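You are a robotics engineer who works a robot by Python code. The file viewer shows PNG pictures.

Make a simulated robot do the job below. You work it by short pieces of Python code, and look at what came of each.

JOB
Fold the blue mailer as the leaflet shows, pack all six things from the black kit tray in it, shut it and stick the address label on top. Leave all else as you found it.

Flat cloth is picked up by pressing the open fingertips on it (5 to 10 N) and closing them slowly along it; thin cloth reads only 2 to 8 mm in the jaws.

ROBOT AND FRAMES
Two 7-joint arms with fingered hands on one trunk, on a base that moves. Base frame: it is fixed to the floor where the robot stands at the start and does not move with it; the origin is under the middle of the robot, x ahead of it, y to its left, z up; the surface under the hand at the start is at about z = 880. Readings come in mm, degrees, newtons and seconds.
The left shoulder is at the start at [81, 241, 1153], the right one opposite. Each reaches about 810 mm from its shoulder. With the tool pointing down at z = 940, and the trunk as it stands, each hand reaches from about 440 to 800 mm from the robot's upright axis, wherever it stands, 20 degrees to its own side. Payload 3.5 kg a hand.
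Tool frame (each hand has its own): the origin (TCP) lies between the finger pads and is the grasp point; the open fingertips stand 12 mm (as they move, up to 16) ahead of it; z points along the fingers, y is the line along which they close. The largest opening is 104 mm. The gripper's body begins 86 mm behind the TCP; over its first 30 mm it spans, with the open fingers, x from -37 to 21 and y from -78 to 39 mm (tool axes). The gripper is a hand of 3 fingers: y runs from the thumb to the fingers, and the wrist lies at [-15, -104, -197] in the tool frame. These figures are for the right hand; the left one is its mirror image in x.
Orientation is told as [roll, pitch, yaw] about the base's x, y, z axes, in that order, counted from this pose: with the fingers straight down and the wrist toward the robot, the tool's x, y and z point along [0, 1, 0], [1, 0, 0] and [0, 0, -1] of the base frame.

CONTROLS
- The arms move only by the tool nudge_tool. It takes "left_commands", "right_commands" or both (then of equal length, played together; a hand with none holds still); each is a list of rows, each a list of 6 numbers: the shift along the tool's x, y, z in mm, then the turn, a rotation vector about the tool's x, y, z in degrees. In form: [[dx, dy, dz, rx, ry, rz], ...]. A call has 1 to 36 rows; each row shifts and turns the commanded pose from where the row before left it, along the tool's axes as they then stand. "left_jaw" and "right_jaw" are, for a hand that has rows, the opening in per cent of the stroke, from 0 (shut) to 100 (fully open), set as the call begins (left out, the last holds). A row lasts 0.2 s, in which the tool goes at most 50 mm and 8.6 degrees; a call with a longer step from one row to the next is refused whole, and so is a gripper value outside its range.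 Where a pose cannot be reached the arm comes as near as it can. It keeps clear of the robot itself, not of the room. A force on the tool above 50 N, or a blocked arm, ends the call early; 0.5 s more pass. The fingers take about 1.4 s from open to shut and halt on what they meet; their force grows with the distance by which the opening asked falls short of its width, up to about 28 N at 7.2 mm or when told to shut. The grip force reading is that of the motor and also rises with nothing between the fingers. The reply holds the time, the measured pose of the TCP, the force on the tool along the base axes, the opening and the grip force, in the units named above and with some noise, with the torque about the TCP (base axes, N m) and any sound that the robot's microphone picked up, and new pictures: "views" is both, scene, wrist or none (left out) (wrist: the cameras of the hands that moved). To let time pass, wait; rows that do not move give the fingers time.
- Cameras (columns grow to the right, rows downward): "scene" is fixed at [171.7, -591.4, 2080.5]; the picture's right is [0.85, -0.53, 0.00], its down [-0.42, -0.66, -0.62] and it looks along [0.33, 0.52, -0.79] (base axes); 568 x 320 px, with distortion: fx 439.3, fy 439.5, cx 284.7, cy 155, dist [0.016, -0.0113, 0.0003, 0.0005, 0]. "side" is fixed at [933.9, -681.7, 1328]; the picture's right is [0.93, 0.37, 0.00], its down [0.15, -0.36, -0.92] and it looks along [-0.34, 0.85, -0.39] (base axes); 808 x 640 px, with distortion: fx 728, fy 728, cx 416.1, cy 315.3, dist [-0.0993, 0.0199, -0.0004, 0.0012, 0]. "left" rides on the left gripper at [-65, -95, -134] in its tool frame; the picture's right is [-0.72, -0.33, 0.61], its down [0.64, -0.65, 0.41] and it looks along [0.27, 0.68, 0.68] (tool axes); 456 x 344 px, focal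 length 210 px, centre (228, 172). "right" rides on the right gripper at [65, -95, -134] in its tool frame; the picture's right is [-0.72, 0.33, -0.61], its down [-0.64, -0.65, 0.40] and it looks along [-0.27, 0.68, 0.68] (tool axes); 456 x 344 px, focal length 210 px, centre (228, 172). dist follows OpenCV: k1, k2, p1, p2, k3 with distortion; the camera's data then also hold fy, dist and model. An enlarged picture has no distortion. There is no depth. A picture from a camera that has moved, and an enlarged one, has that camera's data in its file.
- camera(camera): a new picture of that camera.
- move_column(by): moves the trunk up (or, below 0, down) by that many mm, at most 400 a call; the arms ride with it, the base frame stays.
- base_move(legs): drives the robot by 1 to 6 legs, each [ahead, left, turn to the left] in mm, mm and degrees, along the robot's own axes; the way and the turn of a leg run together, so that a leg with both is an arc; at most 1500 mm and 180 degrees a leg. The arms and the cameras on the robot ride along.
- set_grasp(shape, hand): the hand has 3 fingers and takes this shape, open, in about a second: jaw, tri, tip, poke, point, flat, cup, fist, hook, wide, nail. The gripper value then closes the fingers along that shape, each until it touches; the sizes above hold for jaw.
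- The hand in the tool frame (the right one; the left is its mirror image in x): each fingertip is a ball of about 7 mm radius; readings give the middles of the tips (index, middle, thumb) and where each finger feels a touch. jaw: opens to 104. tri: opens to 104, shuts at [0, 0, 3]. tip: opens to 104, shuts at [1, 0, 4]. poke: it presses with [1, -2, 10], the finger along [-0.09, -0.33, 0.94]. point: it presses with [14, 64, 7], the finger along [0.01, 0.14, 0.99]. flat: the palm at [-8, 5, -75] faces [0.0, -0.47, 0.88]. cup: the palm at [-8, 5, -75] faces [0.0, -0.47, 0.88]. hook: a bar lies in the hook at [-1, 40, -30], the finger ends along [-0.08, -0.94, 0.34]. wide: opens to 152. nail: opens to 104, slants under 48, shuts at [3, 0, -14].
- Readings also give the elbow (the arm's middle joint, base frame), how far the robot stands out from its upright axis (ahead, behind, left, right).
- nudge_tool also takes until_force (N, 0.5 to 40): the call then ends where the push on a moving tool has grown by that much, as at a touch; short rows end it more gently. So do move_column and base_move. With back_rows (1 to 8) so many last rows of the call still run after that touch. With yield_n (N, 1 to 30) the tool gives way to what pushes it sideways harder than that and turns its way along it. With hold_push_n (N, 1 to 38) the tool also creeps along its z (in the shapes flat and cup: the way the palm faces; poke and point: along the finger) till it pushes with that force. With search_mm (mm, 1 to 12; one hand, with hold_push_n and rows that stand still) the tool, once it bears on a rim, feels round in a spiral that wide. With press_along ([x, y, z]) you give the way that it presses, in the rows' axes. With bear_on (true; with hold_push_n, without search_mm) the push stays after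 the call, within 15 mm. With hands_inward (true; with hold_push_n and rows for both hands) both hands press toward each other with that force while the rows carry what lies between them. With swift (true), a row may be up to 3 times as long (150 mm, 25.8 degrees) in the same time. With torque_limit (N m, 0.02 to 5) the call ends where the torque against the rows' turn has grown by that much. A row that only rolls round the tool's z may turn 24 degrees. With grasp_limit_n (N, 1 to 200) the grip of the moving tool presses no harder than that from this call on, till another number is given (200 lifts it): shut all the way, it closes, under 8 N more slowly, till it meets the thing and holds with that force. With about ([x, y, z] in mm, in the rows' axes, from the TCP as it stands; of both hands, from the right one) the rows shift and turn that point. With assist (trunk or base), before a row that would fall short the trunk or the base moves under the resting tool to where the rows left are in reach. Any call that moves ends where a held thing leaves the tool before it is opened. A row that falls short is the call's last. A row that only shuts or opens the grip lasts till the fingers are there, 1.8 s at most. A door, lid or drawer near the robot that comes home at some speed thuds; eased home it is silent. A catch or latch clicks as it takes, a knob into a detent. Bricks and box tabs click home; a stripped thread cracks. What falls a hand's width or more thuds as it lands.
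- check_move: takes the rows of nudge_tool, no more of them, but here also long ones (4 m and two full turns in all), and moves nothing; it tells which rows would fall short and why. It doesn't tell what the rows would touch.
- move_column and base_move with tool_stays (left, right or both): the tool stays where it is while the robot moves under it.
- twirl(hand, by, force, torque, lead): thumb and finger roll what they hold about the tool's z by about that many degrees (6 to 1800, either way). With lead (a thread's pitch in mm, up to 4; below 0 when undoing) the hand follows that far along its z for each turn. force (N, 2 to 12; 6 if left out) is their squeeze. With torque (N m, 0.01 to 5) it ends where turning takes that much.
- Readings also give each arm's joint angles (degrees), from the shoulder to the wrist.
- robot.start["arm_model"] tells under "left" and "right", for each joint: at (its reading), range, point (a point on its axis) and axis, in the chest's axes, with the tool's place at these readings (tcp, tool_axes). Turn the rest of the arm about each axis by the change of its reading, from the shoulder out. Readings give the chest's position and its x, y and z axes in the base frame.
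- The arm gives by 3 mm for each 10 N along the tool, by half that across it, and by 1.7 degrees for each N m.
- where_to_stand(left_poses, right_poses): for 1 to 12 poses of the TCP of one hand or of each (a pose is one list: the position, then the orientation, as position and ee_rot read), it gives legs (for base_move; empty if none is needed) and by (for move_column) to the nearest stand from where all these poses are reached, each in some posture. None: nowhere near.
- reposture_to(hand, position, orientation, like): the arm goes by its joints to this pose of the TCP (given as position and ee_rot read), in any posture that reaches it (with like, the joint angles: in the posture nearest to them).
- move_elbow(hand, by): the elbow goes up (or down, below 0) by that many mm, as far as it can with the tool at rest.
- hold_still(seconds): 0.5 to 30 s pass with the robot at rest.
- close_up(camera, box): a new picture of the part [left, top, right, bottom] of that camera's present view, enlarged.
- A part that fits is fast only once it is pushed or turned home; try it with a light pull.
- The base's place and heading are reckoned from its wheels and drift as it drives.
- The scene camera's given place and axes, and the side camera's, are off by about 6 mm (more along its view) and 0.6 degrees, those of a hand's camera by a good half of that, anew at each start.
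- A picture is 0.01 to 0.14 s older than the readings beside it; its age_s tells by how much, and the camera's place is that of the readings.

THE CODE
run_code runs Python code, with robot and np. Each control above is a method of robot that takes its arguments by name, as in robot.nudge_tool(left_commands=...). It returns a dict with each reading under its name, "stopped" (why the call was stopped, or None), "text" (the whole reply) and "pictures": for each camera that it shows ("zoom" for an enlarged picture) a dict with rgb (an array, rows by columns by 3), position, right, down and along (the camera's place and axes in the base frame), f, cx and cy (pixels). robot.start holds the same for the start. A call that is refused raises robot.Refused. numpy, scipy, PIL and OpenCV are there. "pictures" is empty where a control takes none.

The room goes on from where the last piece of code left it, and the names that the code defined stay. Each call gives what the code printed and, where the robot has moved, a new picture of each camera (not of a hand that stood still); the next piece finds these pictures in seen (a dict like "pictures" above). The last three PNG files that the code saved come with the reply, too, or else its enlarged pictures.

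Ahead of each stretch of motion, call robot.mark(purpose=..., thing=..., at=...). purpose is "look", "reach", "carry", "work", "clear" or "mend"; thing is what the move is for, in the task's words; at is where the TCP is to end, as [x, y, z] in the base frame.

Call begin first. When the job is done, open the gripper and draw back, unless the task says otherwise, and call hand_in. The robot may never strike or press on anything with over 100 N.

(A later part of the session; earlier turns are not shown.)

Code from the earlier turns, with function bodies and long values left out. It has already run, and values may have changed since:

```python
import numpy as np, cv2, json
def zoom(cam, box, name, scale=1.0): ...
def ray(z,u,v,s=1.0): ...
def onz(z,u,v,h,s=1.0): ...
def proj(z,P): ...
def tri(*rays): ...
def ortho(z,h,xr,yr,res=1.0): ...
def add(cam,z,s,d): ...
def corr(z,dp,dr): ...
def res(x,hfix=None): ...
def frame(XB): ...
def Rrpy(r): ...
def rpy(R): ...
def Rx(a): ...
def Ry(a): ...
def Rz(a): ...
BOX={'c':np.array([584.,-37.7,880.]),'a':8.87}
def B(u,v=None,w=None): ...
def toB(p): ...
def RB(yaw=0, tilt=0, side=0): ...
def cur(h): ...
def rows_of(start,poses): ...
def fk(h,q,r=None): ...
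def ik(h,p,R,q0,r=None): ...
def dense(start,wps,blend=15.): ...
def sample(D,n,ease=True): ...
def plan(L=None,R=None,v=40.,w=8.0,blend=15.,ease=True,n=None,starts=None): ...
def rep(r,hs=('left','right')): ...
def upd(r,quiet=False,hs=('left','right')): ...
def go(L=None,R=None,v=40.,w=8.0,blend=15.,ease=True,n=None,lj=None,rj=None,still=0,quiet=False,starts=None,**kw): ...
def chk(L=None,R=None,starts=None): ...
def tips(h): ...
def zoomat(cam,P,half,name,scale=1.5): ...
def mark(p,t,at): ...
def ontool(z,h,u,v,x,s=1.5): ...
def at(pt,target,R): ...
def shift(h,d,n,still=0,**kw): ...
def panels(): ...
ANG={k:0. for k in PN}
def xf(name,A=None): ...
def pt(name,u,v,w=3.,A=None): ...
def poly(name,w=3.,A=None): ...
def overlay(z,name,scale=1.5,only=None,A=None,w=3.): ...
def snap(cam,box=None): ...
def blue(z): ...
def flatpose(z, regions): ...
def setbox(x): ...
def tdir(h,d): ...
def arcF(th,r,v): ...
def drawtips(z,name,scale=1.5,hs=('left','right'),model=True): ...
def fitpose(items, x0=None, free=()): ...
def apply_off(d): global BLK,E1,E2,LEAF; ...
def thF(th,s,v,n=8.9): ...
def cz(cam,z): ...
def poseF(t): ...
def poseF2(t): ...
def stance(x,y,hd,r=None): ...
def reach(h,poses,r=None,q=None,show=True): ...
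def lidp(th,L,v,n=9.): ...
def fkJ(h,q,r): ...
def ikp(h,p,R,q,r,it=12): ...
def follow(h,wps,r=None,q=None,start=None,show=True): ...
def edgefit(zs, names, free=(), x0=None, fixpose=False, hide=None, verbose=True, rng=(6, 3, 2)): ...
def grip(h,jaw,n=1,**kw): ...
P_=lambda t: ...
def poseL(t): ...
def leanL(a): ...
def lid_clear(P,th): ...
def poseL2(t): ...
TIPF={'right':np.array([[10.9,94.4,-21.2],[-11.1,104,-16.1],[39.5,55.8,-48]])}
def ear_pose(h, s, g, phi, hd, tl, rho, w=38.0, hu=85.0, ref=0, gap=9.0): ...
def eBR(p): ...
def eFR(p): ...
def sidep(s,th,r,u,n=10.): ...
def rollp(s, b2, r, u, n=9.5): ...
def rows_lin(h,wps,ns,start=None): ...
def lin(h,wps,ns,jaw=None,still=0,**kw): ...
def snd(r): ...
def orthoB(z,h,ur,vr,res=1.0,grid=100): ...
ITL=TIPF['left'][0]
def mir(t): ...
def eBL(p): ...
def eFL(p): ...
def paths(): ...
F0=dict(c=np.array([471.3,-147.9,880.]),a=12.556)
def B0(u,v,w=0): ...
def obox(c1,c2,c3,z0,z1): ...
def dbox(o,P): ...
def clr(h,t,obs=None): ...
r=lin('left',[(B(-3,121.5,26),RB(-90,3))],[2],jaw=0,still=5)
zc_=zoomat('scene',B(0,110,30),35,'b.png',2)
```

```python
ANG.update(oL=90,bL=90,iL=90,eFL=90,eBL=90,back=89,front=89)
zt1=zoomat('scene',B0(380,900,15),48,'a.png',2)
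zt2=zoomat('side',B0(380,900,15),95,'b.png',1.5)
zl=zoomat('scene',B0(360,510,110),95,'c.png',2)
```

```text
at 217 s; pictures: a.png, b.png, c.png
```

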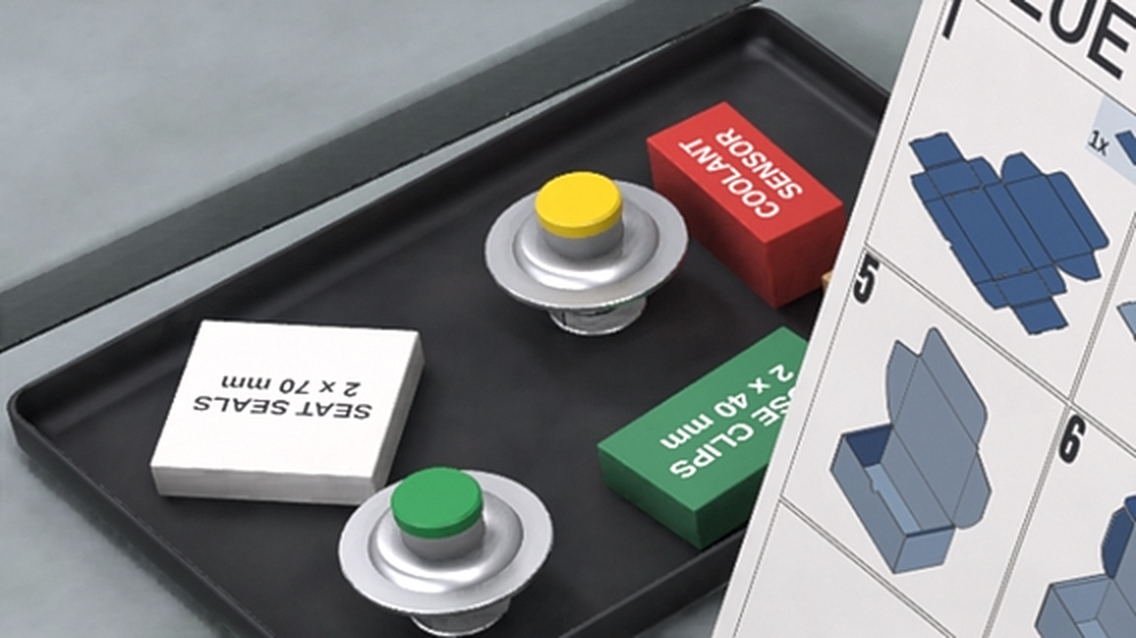

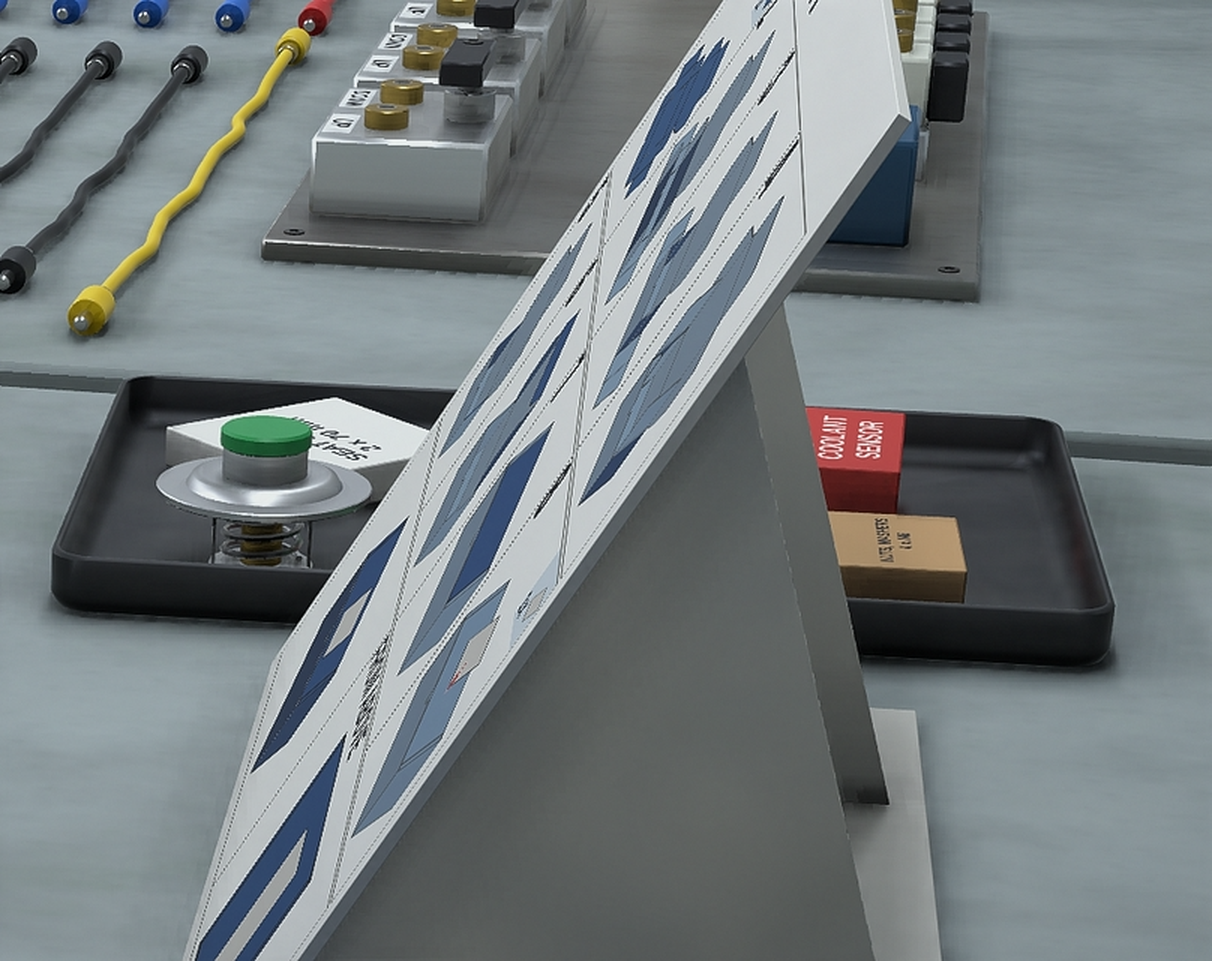

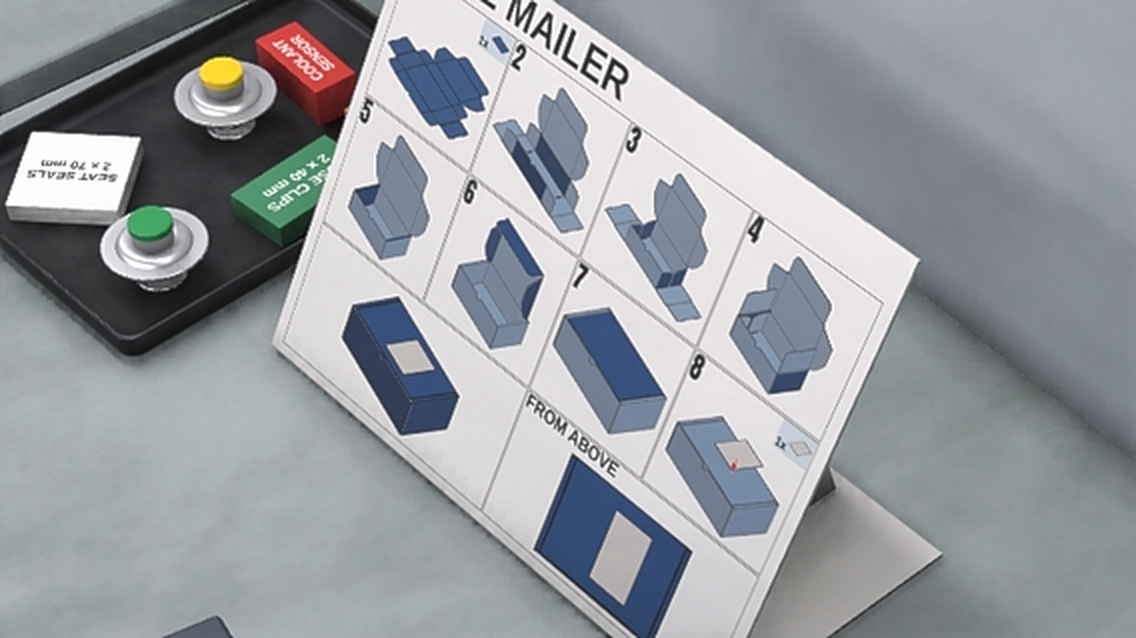

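```python
def toB0(p): return (np.array(p)-F0['c'])@Rz(F0['a'])
def T2(a,b):
    o=tri(ray(zt1,*a,2),ray(zt2,*b,1.5)); return o
for nm,a,b in [('wD',(151,464),(167,427)),('wA',(201,321),(335,397)),('wC',(374,476),(362,468)),('gcap',(436,496),(267,431)),('gfl',(446,540),(263,482)),('r1',(725,102),(904,415)),('r2',(844,203),(898,473))]:
    o=T2(a,b); P=o[0] if isinstance(o,tuple) else o
    print(nm,np.round(toB0(P),1), o[1] if isinstance(o,tuple) else '')
```

```text
wD [227.9 936.   19.5] [0.4, 0.4]
wA [284.2 986.5  19.4] [0.6, 0.6]
wC [291.  891.4  14.3] [9.3, 9.3]
gcap [268.4 821.9  51.1] [0.1, 0.1]
gfl [267.7 820.   34.2] [0.3, 0.3]
r1 [479.5 936.8  35.3] [0.0, 0.0]
r2 [472.8 862.3  35.6] [0.3, 0.3]
at 217 s; pictures: none, as the robot has not moved
```

```python
def sc(px,h): return toB0(onz(zt1,*px,880+h,2))
def sd(px,h): return toB0(onz(zt2,*px,880+h,1.5))
def vert(top,bot,hb=3.):
    b=onz(zt1,*bot,880+hb,2); p,d=ray(zt1,*top,2); t=((b-p)[:2]@d[:2])/(d[:2]@d[:2]); return (p+t*d)[2]-880
print('white',[np.round(sc(p,19.5)[:2],1) for p in[(201,321),(418,331),(374,476),(151,464)]], 'h',vert((151,464),(158,495)))
print('red',[np.round(sc(p,35.4)[:2],1) for p in[(647,138),(725,102),(844,203),(767,241)]],'h',vert((767,241),(777,307)))
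hg=vert((693,513),(699,547)); print('green',hg,vert((598,444),(604,479)),[np.round(sc(p,hg)[:2],1) for p in[(598,444),(782,327),(693,513)]])
print('yellow cap',sc((578,199),51),'flange',sc((586,241),34.2), 'dia',np.linalg.norm(sc((485,250),34.2)-sc((688,232),34.2)),'cap dia',np.linalg.norm(sc((536,203),51)-sc((621,195),51)))
print('green flange dia',np.linalg.norm(sd((156,482),34.2)-sd((371,483),34.2)),'cap',np.linalg.norm(sd((220,433),51)-sd((313,433),51)),'foot',np.linalg.norm(sd((211,560),5)-sd((312,560),5)))
for h in (15,20,25): print('brown',h,np.round(sd((953,517),h)),np.round(sd((967,571),h)),np.round(sd((832,512),h)),np.round(sc((822,279),h)))
print('tray rim',[np.round(sd(p,21)) for p in[(51,552),(128,378),(1060,421),(1114,606)]],[np.round(sc(p,21)) for p in[(5,400),(765,3)]])
# leaflet rectification
zl2=zoomat('scene',B0(330,480,60),60,'c.png',2)
src=np.float32([[274,346],[918,262],[0,0],[0,0]])
zl3=zoomat('scene',B0(360,510,110),135,'b.png',2)
```

```text
white [array([283.4, 985.8]), array([334.1, 928.7]), array([277.7, 877.9]), array([227.4, 935.6])] h 16.61021865512248
red [array([446.6, 939.9]), array([479.4, 936.6]), array([473.3, 862.7]), array([440.7, 865.3])] h 32.08299051192694
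green 18.12226094342168 18.491572410287517 [array([342.9, 839.3]), array([426.9, 843.4]), array([344., 789.])]
yellow cap [397.1 912.2  51. ] flange [396.3 910.7  34.2] dia 70.3990154273398 cap dia 29.285225582446483
green flange dia 70.0120992285508 cap 30.189169482834888 foot 33.391570571108794
brown 15 [494. 885.  15.] [494. 823.  15.] [455. 884.  15.] [456. 857.  15.]
brown 20 [492. 867.  20.] [492. 806.  20.] [453. 866.  20.] [452. 852.  20.]
brown 25 [490. 850.  25.] [490. 789.  25.] [452. 849.  25.] [449. 847.  25.]
tray rim [array([204., 775.,  21.]), array([209., 996.,  21.]), array([538., 992.,  21.]), array([533., 773.,  21.])] [array([210., 996.,  21.]), array([538., 989.,  21.])]
at 217 s; pictures: c.png, b.png
```

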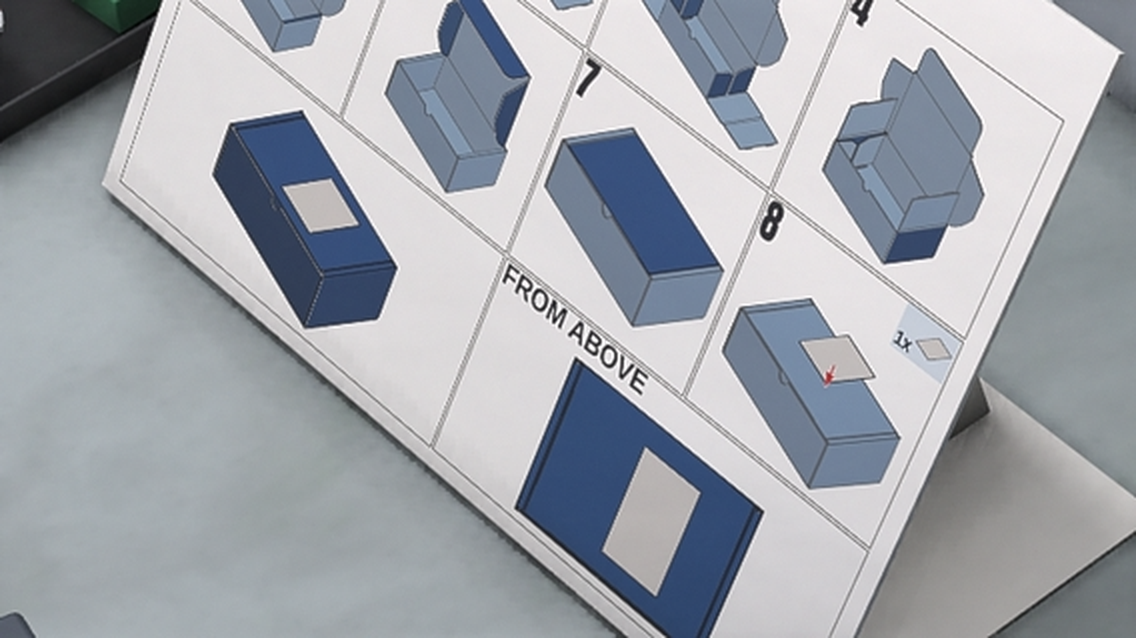

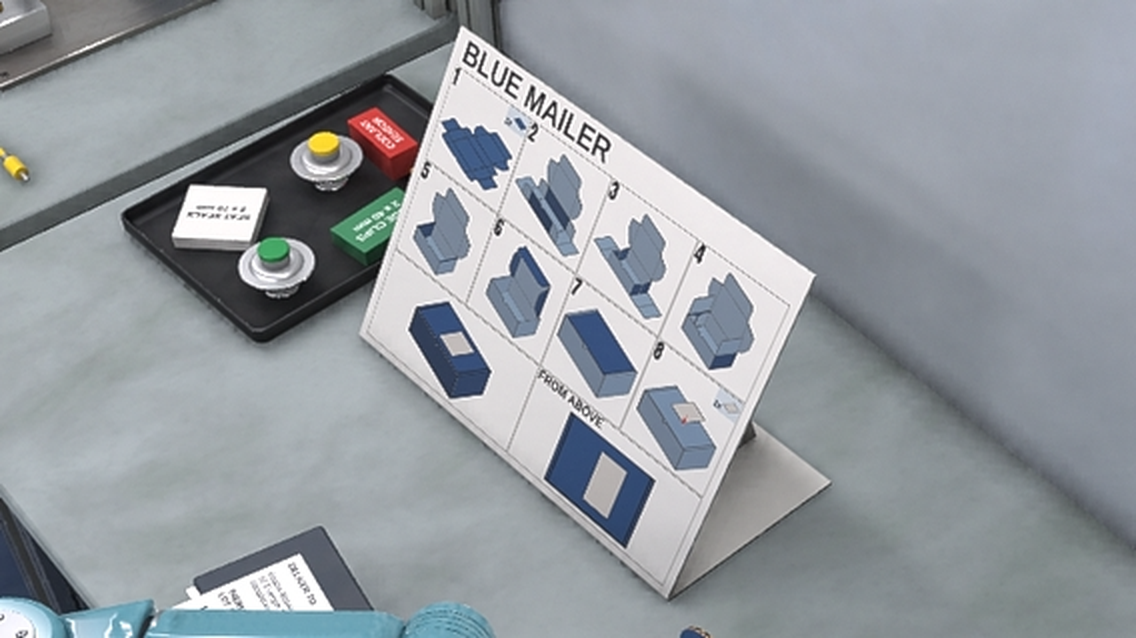

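```python
def go(L=None,R=None,v=40.,w=8.0,blend=15.,ease=True,n=None,lj=None,rj=None,still=0,quiet=False,starts=None,pre=0,**kw):
    rows=plan(L,R,v,w,blend,ease,n,starts)
    for h in rows: rows[h]=[[0.]*6]*pre+rows[h]+[[0.]*6]*still
    N=len(next(iter(rows.values())))
    for i in range(0,N,36):
        a={h+'_commands':rows[h][i:i+36] for h in rows}
        if lj is not None: a['left_jaw']=lj
        if rj is not None: a['right_jaw']=rj
        r=upd(robot.nudge_tool(**a,**kw),quiet,tuple(rows))
        if quiet and (r['stopped'] or 'heard' in r['text']): rep(r,tuple(rows))
        if r['stopped']: break
    return r
zs_=snap('side',[0,230,440,640]); drawtips(zs_,'a.png')
zc_=snap('scene',[150,140,350,320]); drawtips(zc_,'b.png',2)
def wing_pose(h,phi,hd,tl,rho,w,lean=0.):
    s=1 if h=='left' else -1
    a=np.radians(phi); e=np.array([-np.sin(a),s*np.cos(a),0]); n=np.array([np.cos(a),s*np.sin(a),0])
    R=RB(-s*hd,tl); T=(TIPF[h][:2]@R.T)@Rz(BOX['a']); T=T-T[0]
    P=np.array([84.-lean,s*114,w])+rho*e+(9-(T@n).min())*n
    return at(TIPF[h][0],B(P),R)
def wg(h,p): return wing_pose(h,p,np.interp(p,[0,90],[74,78]),14,np.interp(p,[0,30,90,150],[53,50,52,48]),np.interp(p,[0,60,100],[138,142,160]),np.interp(p,[0,25,70,110],[0,10,8,0]))
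wL0=[(B(-3,121,112),RB(-90,0)),(B(10,280,130),RB(-76,10))]
wW=[at(ITL,B(106,212,140),RB(-74,14)),at(ITL,B(103,168,138),RB(-74,14))]+[wg('left',p) for p in range(0,141,10)]
wR0=[(B(-78,2,112),RB(0,0)),(B(-12,-15,108),RB(60,0)),(B(-10,-15,2),RB(66,0))]
q,e=follow('left',wL0+wW[:2]+wW[2::4]+wW[-1:]); follow('right',wR0)
for t in wW[::3]: print(clr('left',t),toB(t[0]+TIPF['left']@t[1].T).round().tolist())
```

```text
left [97, 32, -79, 90, 112, -72, -44] err 0.0 margin 43 elbowB [-193.  411.  266.]
   left [90, 52, -69, 85, 121, -75, -56] err 0.0 margin 40 elbowB [-274.  486.  250.]
   left [89, 37, -67, 52, 121, -80, -73] err 0.0 margin 35 elbowB [-212.  432.  237.]
   left [87, 37, -68, 61, 120, -74, -66] err 0.0 margin 41 elbowB [-213.  432.  230.]
   left [86, 39, -67, 65, 119, -73, -64] err 0.0 margin 42 elbowB [-222.  440.  228.]
   left [84, 46, -66, 80, 119, -70, -59] err 0.0 margin 45 elbowB [-251.  465.  223.]
   left [84, 47, -66, 87, 118, -69, -54] err 0.0 margin 46 elbowB [-253.  468.  225.]
   left [85, 45, -67, 88, 117, -68, -51] err 0.0 margin 47 elbowB [-245.  462.  228.]
   left [85, 43, -67, 89, 116, -67, -49] err 0.0 margin 48 elbowB [-239.  457.  228.]
   right [117, 19, -97, 132, 70, -98, 122] err 0.0 margin 11 elbowB [ -67. -263.  359.]
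   right [108, 44, -94, 122, 77, -56, 33] err 0.0 margin 10 elbowB [ -96. -389.  309.]
   right [95, 44, -100, 117, 65, -46, 26] err 0.0 margin 23 elbowB [ -93. -386.  251.]
({'block': 93, 'label': 106}, 144) [[106.0, 212.0, 140.0], [130.0, 208.0, 137.0], [66.0, 246.0, 157.0]]
({'block': 108, 'label': 120}, 142) [[80.0, 167.0, 139.0], [104.0, 163.0, 136.0], [40.0, 201.0, 155.0]]
({'block': 115, 'label': 124}, 144) [[49.0, 158.0, 141.0], [73.0, 154.0, 138.0], [11.0, 194.0, 157.0]]
({'block': 130, 'label': 140}, 150) [[31.0, 140.0, 146.0], [55.0, 135.0, 144.0], [-7.0, 176.0, 163.0]]
({'block': 149, 'label': 161}, 164) [[28.0, 124.0, 160.0], [52.0, 118.0, 157.0], [-9.0, 161.0, 177.0]]
({'block': 160, 'label': 170}, 164) [[28.0, 104.0, 160.0], [52.0, 98.0, 157.0], [-9.0, 141.0, 177.0]]
at 217 s; pictures: a.png, b.png
```

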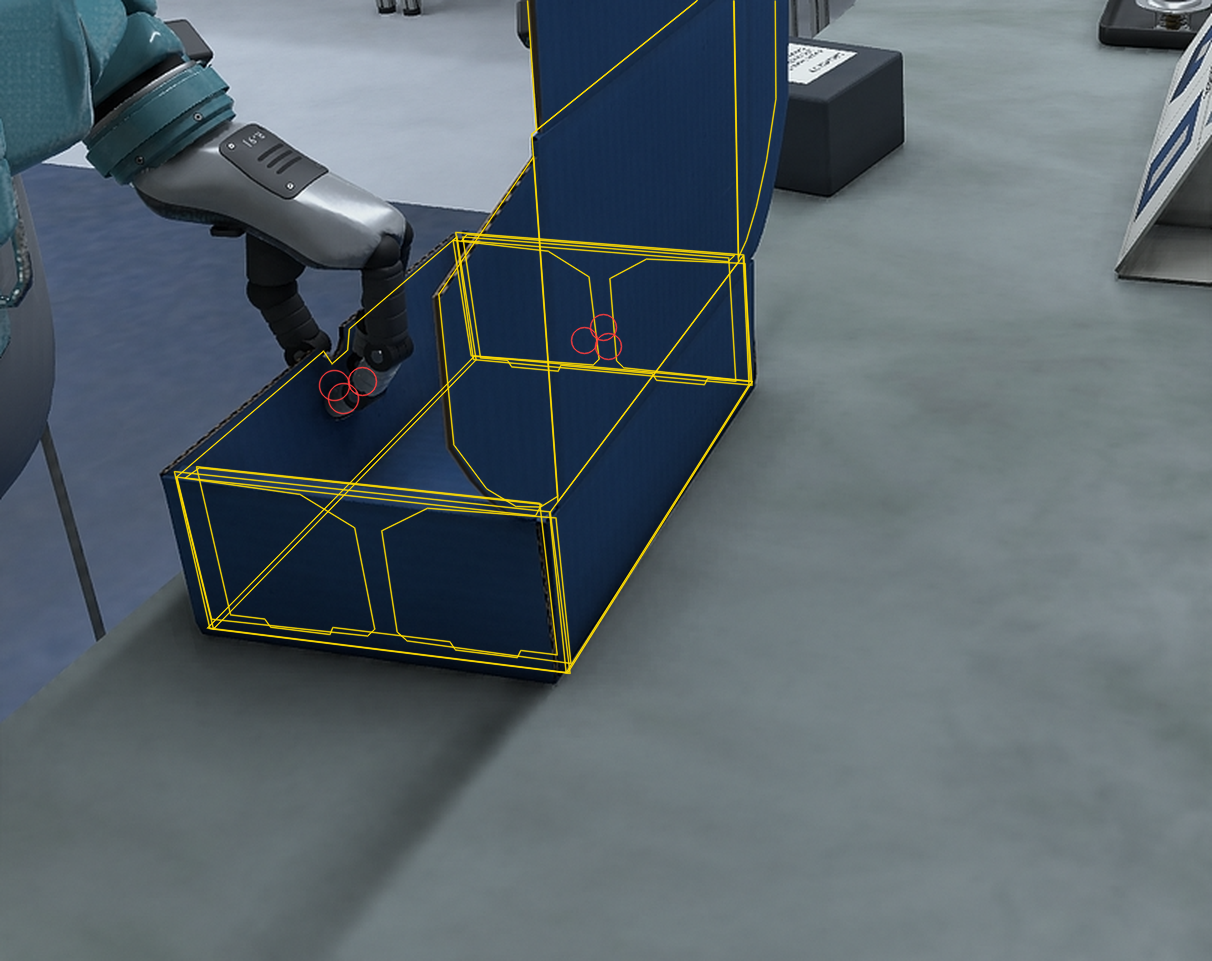

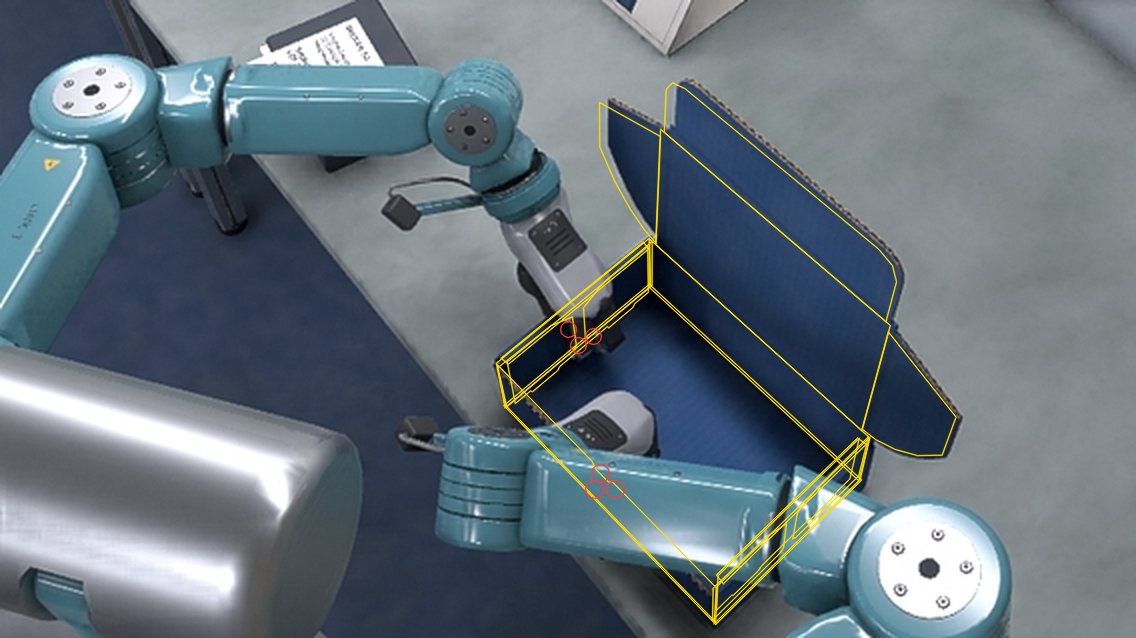

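```python
c=B(-1,-2,0); setbox([c[0],c[1],10.6])
def wg(h,p): return wing_pose(h,p,np.interp(p,[0,90],[74,78]),14,np.interp(p,[0,30,90,150],[53,50,57,63]),np.interp(p,[0,60,100],[138,142,160]),np.interp(p,[0,25,70,110],[0,10,8,0]))
pl=toB(cur('left')[0]); pr=toB(cur('right')[0])
wL0=[(B(pl[0],pl[1],112),RB(-89,0)),(B(10,280,130),RB(-76,10))]
wR0=[(B(pr[0],pr[1],112),RB(2,0)),(B(-12,-15,106),RB(60,0)),(B(-10,-15,1),RB(66,0))]
mark('reach','blue mailer, floor (hold)',wR0[-1][0])
r=go(L=wL0,R=wR0,v=40,w=8.3,blend=12,lj=26,rj=100,pre=1)
r=upd(robot.nudge_tool(right_commands=[[0.]*6]*5,hold_push_n=22,bear_on=True),hs=['right'])
r=upd(robot.set_grasp(shape='flat',hand='left'),quiet=True)
zs_=snap('side',[0,130,560,640]); drawtips(zs_,'a.png')
zc_=snap('scene',[150,140,390,320]); drawtips(zc_,'b.png',2)
drawtips(snap('right'),'c.png',2.5)
```

```text
box [462.93, -148.19, 10.6]
t 223.0 stopped: None
  left B [  7.7 279.  129.5] rpyB [  0.1 -10.1 -76.1] F_B [ 0.2 -0.5  0. ] w 38.8 g 0.0 q [91, 52, -72, 83, 123, -74, -58]
  right B [-11.4 -17.   -4.9] rpyB [ 0.  -0.4 65.9] F_B [ 0.4 -1.4  5.5] w 151.9 g 0.1 q [95, 44, -101, 118, 62, -45, 29]
   | right_touch: [-, [-9.6, 88.0, -6.4], -]
   | left joints allow a turn about the tool's z of: [110.0, -220.0]
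   | right joints allow a turn about the tool's z of: [140.0, -190.0]
   | stops so far: 1, the hardest at 52 N
t 224.1 stopped: None
  right B [-10.6 -15.6  -6.3] rpyB [-0.3 -1.  66.1] F_B [-2.4 -6.3 22. ] w 152.0 g 0.0 q [94, 44, -101, 118, 61, -44, 29]
   | left_mean force: [0.06, 0.17, -0.02]
   | right_mean force: [-0.51, -4.01, 16.45]
   | right_still pressing with: 22
   | right_touch: [-, [-8.7, 86.9, -7.4], [-0.2, -83.8, -11.1]]
   | right joints allow a turn about the tool's z of: [140.0, -190.0]
   | stops so far: 1, the hardest at 52 N
at 225 s; pictures: scene, right, left, side, a.png, b.png, c.png
```

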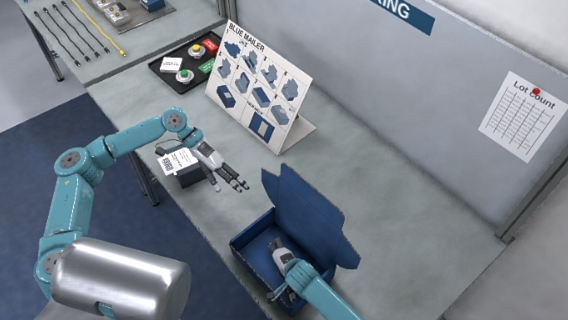

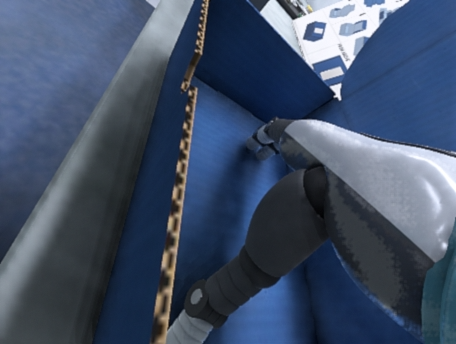

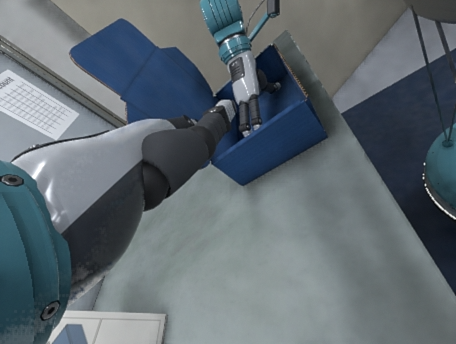

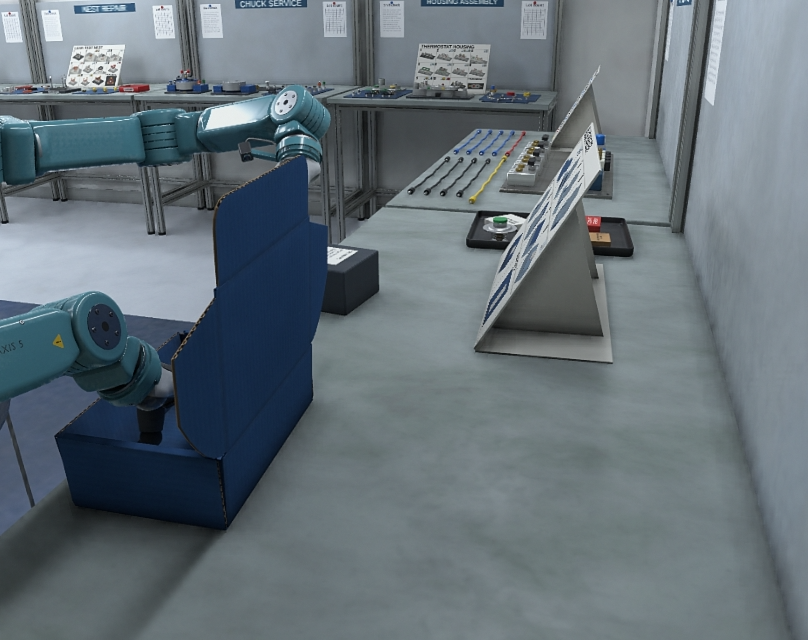

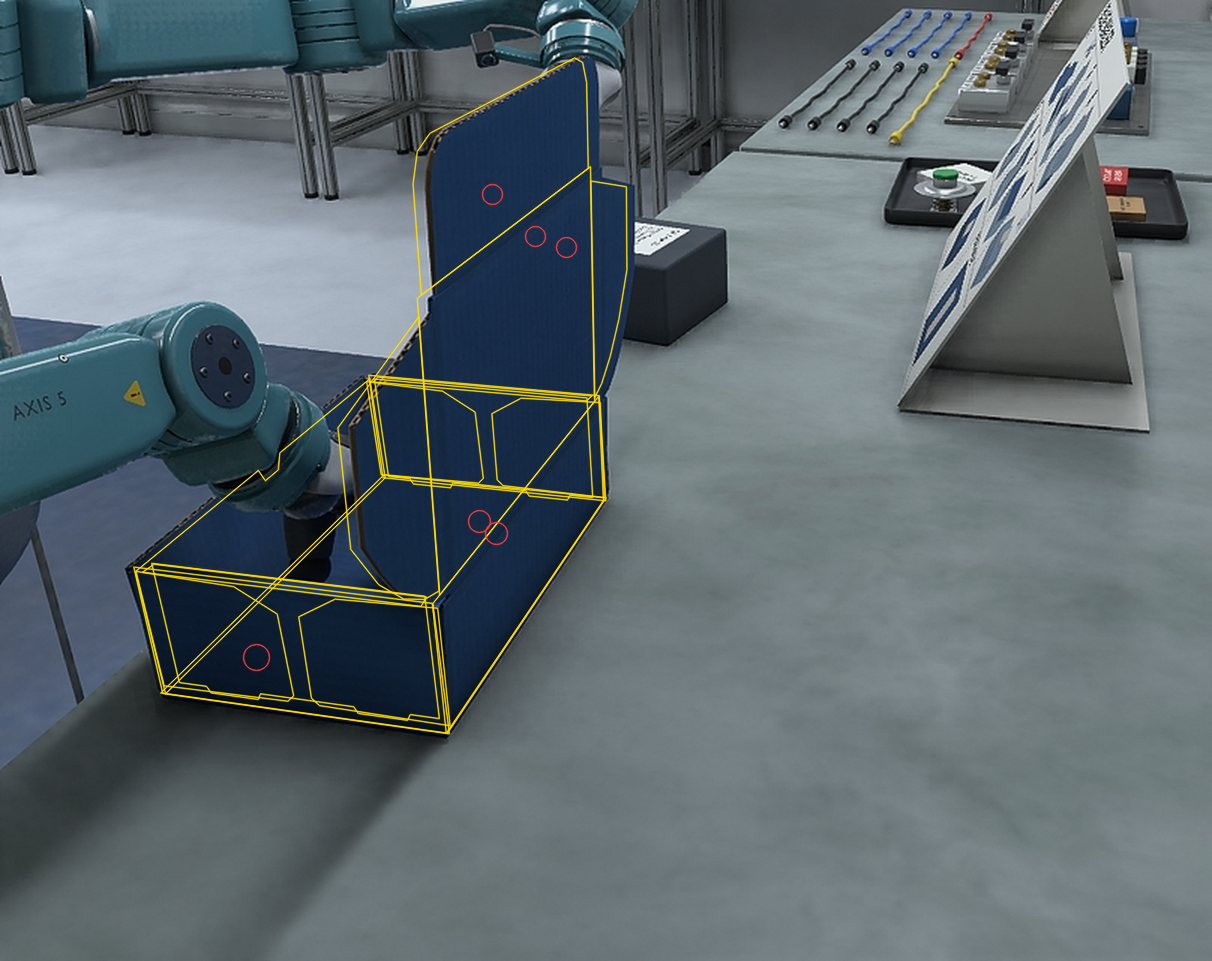

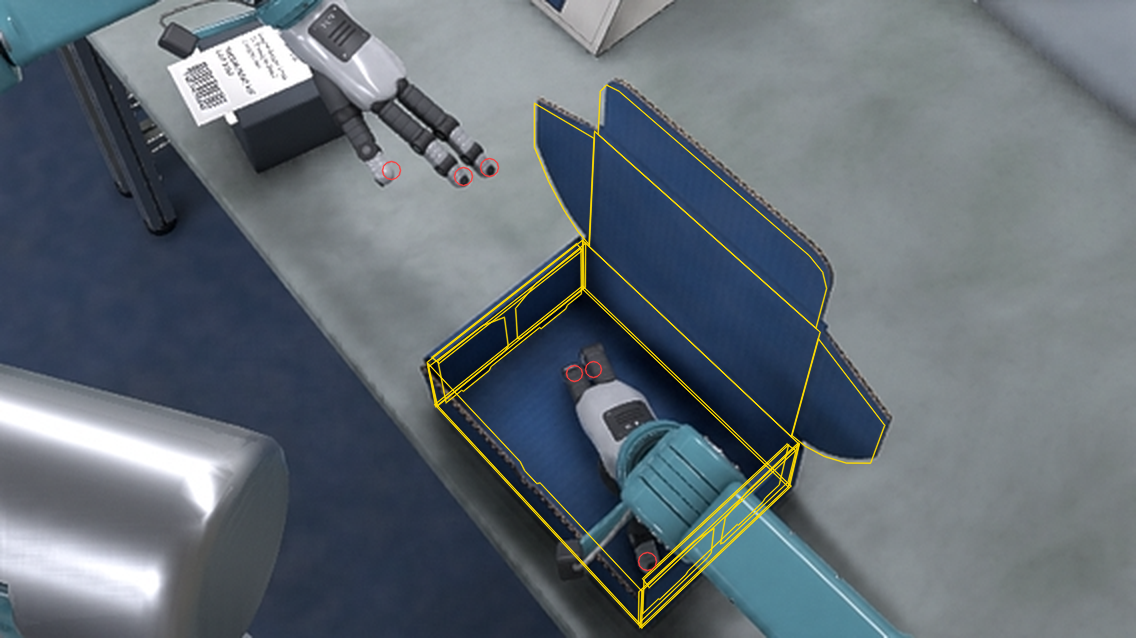

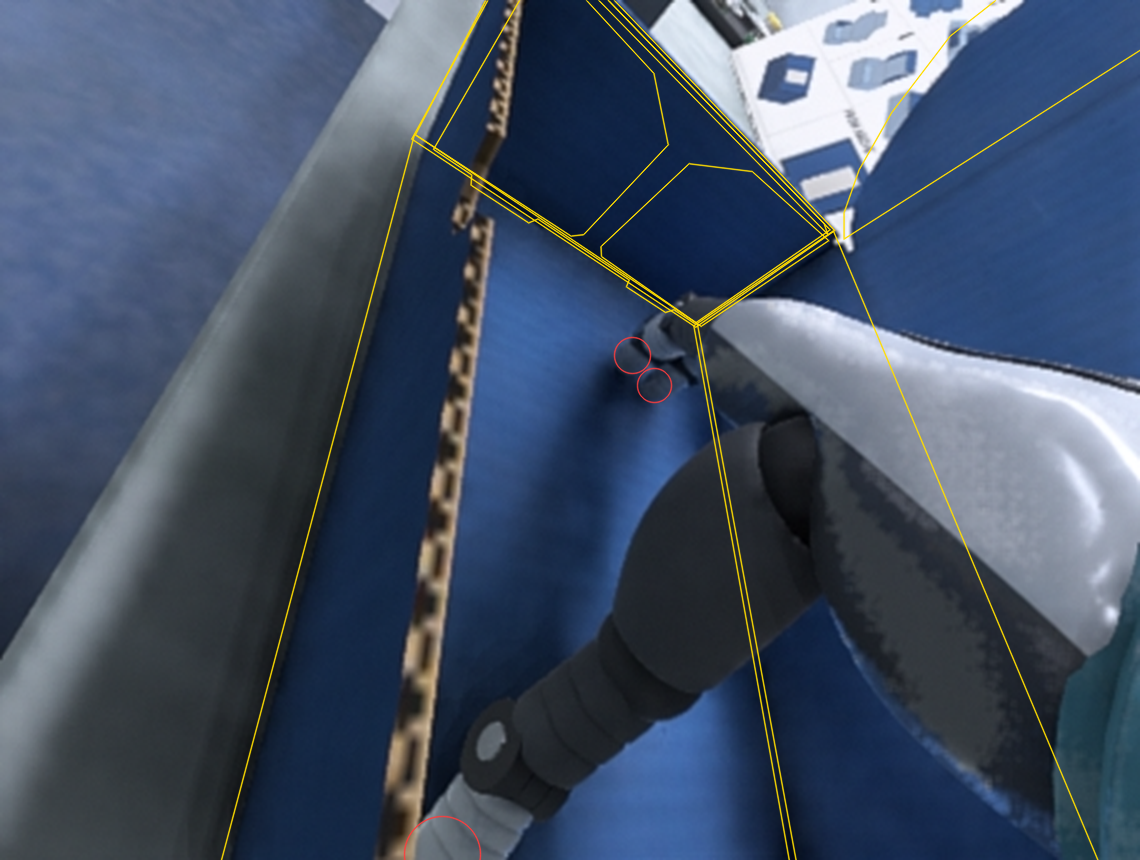

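```python
z3=zoomat('left',B(0,-116,10),45,'c.png',2.5)
z4=zoomat('scene',B(0,116,10),35,'b.png',2)
```

```text
at 225 s; pictures: c.png, b.png
```

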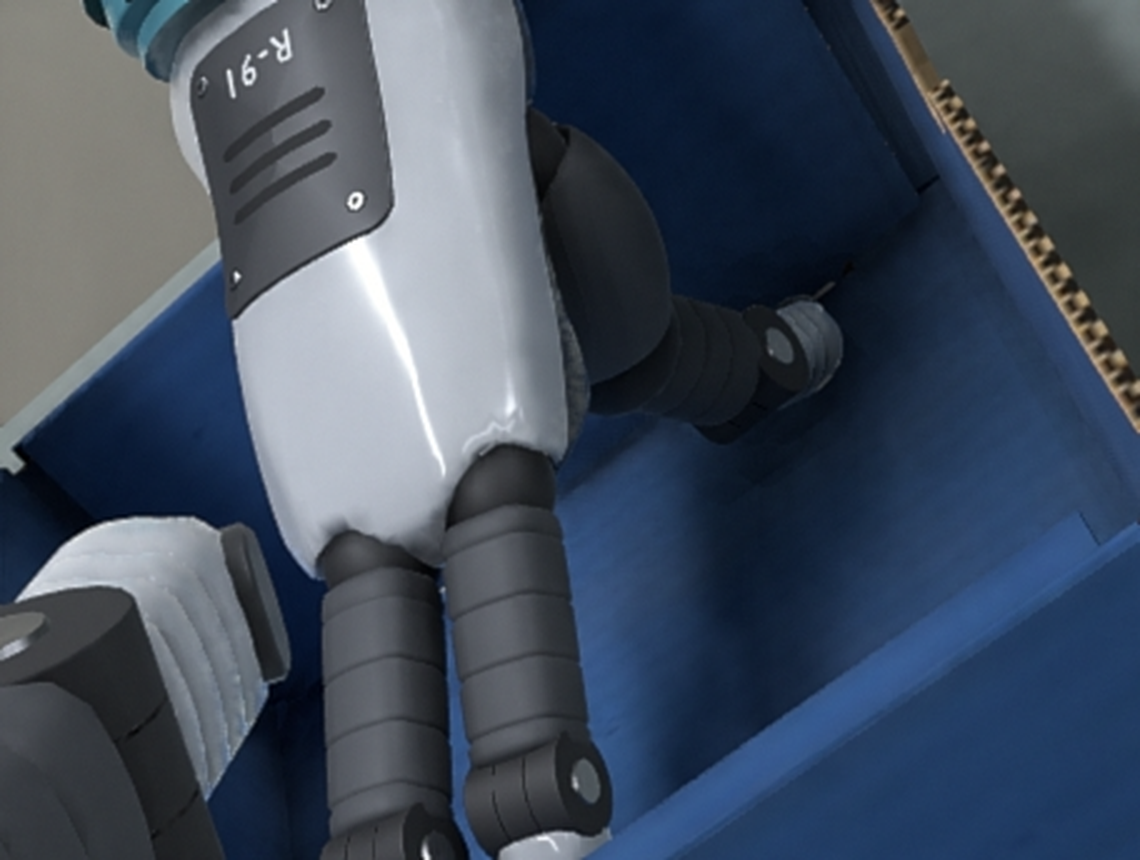

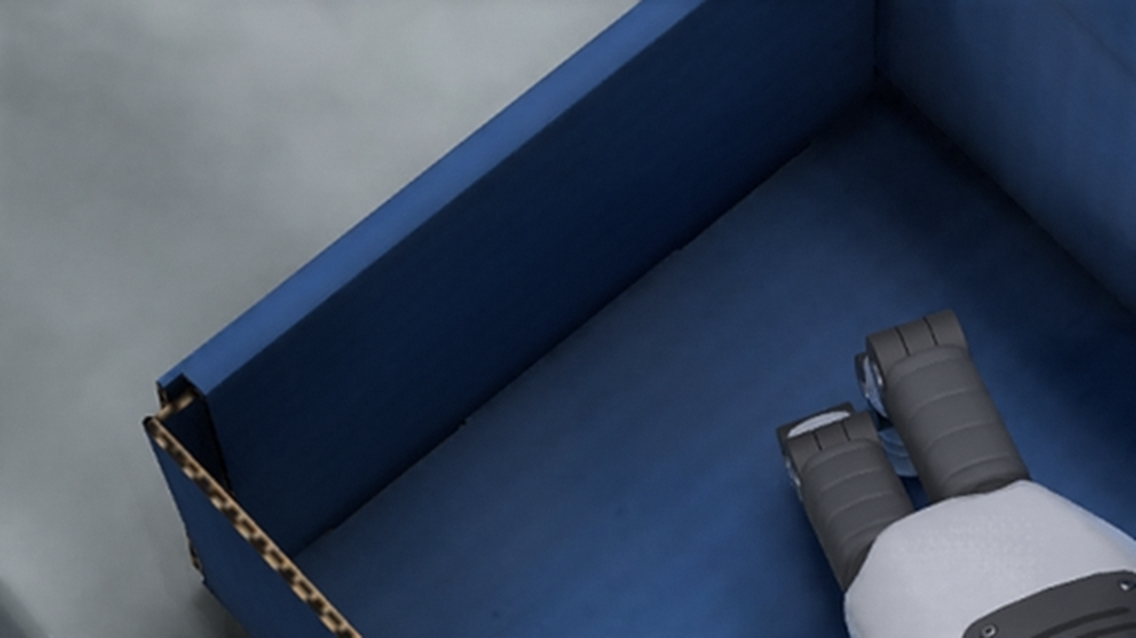

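```python
ANG['back']=86.5; ANG['front']=85
def wing_pose(h,phi,hd,tl,rho,w,lean=0.):
    s=1 if h=='left' else -1
    a=np.radians(phi); e=np.array([-np.sin(a),s*np.cos(a),0]); n=np.array([np.cos(a),s*np.sin(a),0])
    R=RB(-s*hd,tl); T=(TIPF[h][:2]@R.T)@Rz(BOX['a']); T=T-T[0]
    P=np.array([90.-lean,s*114,w])+rho*e+(9-(T@n).min())*n
    return at(TIPF[h][0],B(P),R)
def wg(h,p): return wing_pose(h,p,np.interp(p,[0,90],[74,78]),14,np.interp(p,[0,30,90,150],[52,50,57,63]),np.interp(p,[0,60,100],[136,140,158]),np.interp(p,[0,25,70,110],[0,16,12,2]))
wW=[at(ITL,B(66,212,143),RB(-75,12)),at(ITL,B(112,210,138),RB(-74,14)),at(ITL,B(108,168,136),RB(-74,14))]+[wg('left',p) for p in range(0,91,10)]
mark('work','blue mailer, left wing of the lid',wg('left',138)[0])
r=go(L=wW,v=22,blend=4)
ANG['wL']=90
zs_=snap('side',[0,130,560,640]); drawtips(zs_,'a.png')
zc_=snap('scene',[170,130,370,280]); drawtips(zc_,'b.png',2)
drawtips(snap('left'),'c.png',2.5)
```

```text
t 228.2 stopped: None
  left B [ 20.6 219.9 109.2] rpyB [ -0.3 -14.1 -77.1] F_B [ 0.8  3.3 -1.6] w 96.0 g 0.0 q [88, 46, -73, 85, 123, -67, -57]
   | left_touch: [[-19.0, 103.2, -22.5], [8.3, 112.1, -16.2], -]
   | right_still pressing with: 22
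   | right_touch: [-, [-8.8, 88.3, -7.4], [0.0, -84.5, -10.6]]
   | left joints allow a turn about the tool's z of: [120.0, -240.0]
   | stops so far: 1, the hardest at 52 N
at 228 s; pictures: scene, left, side, a.png, b.png, c.png
```

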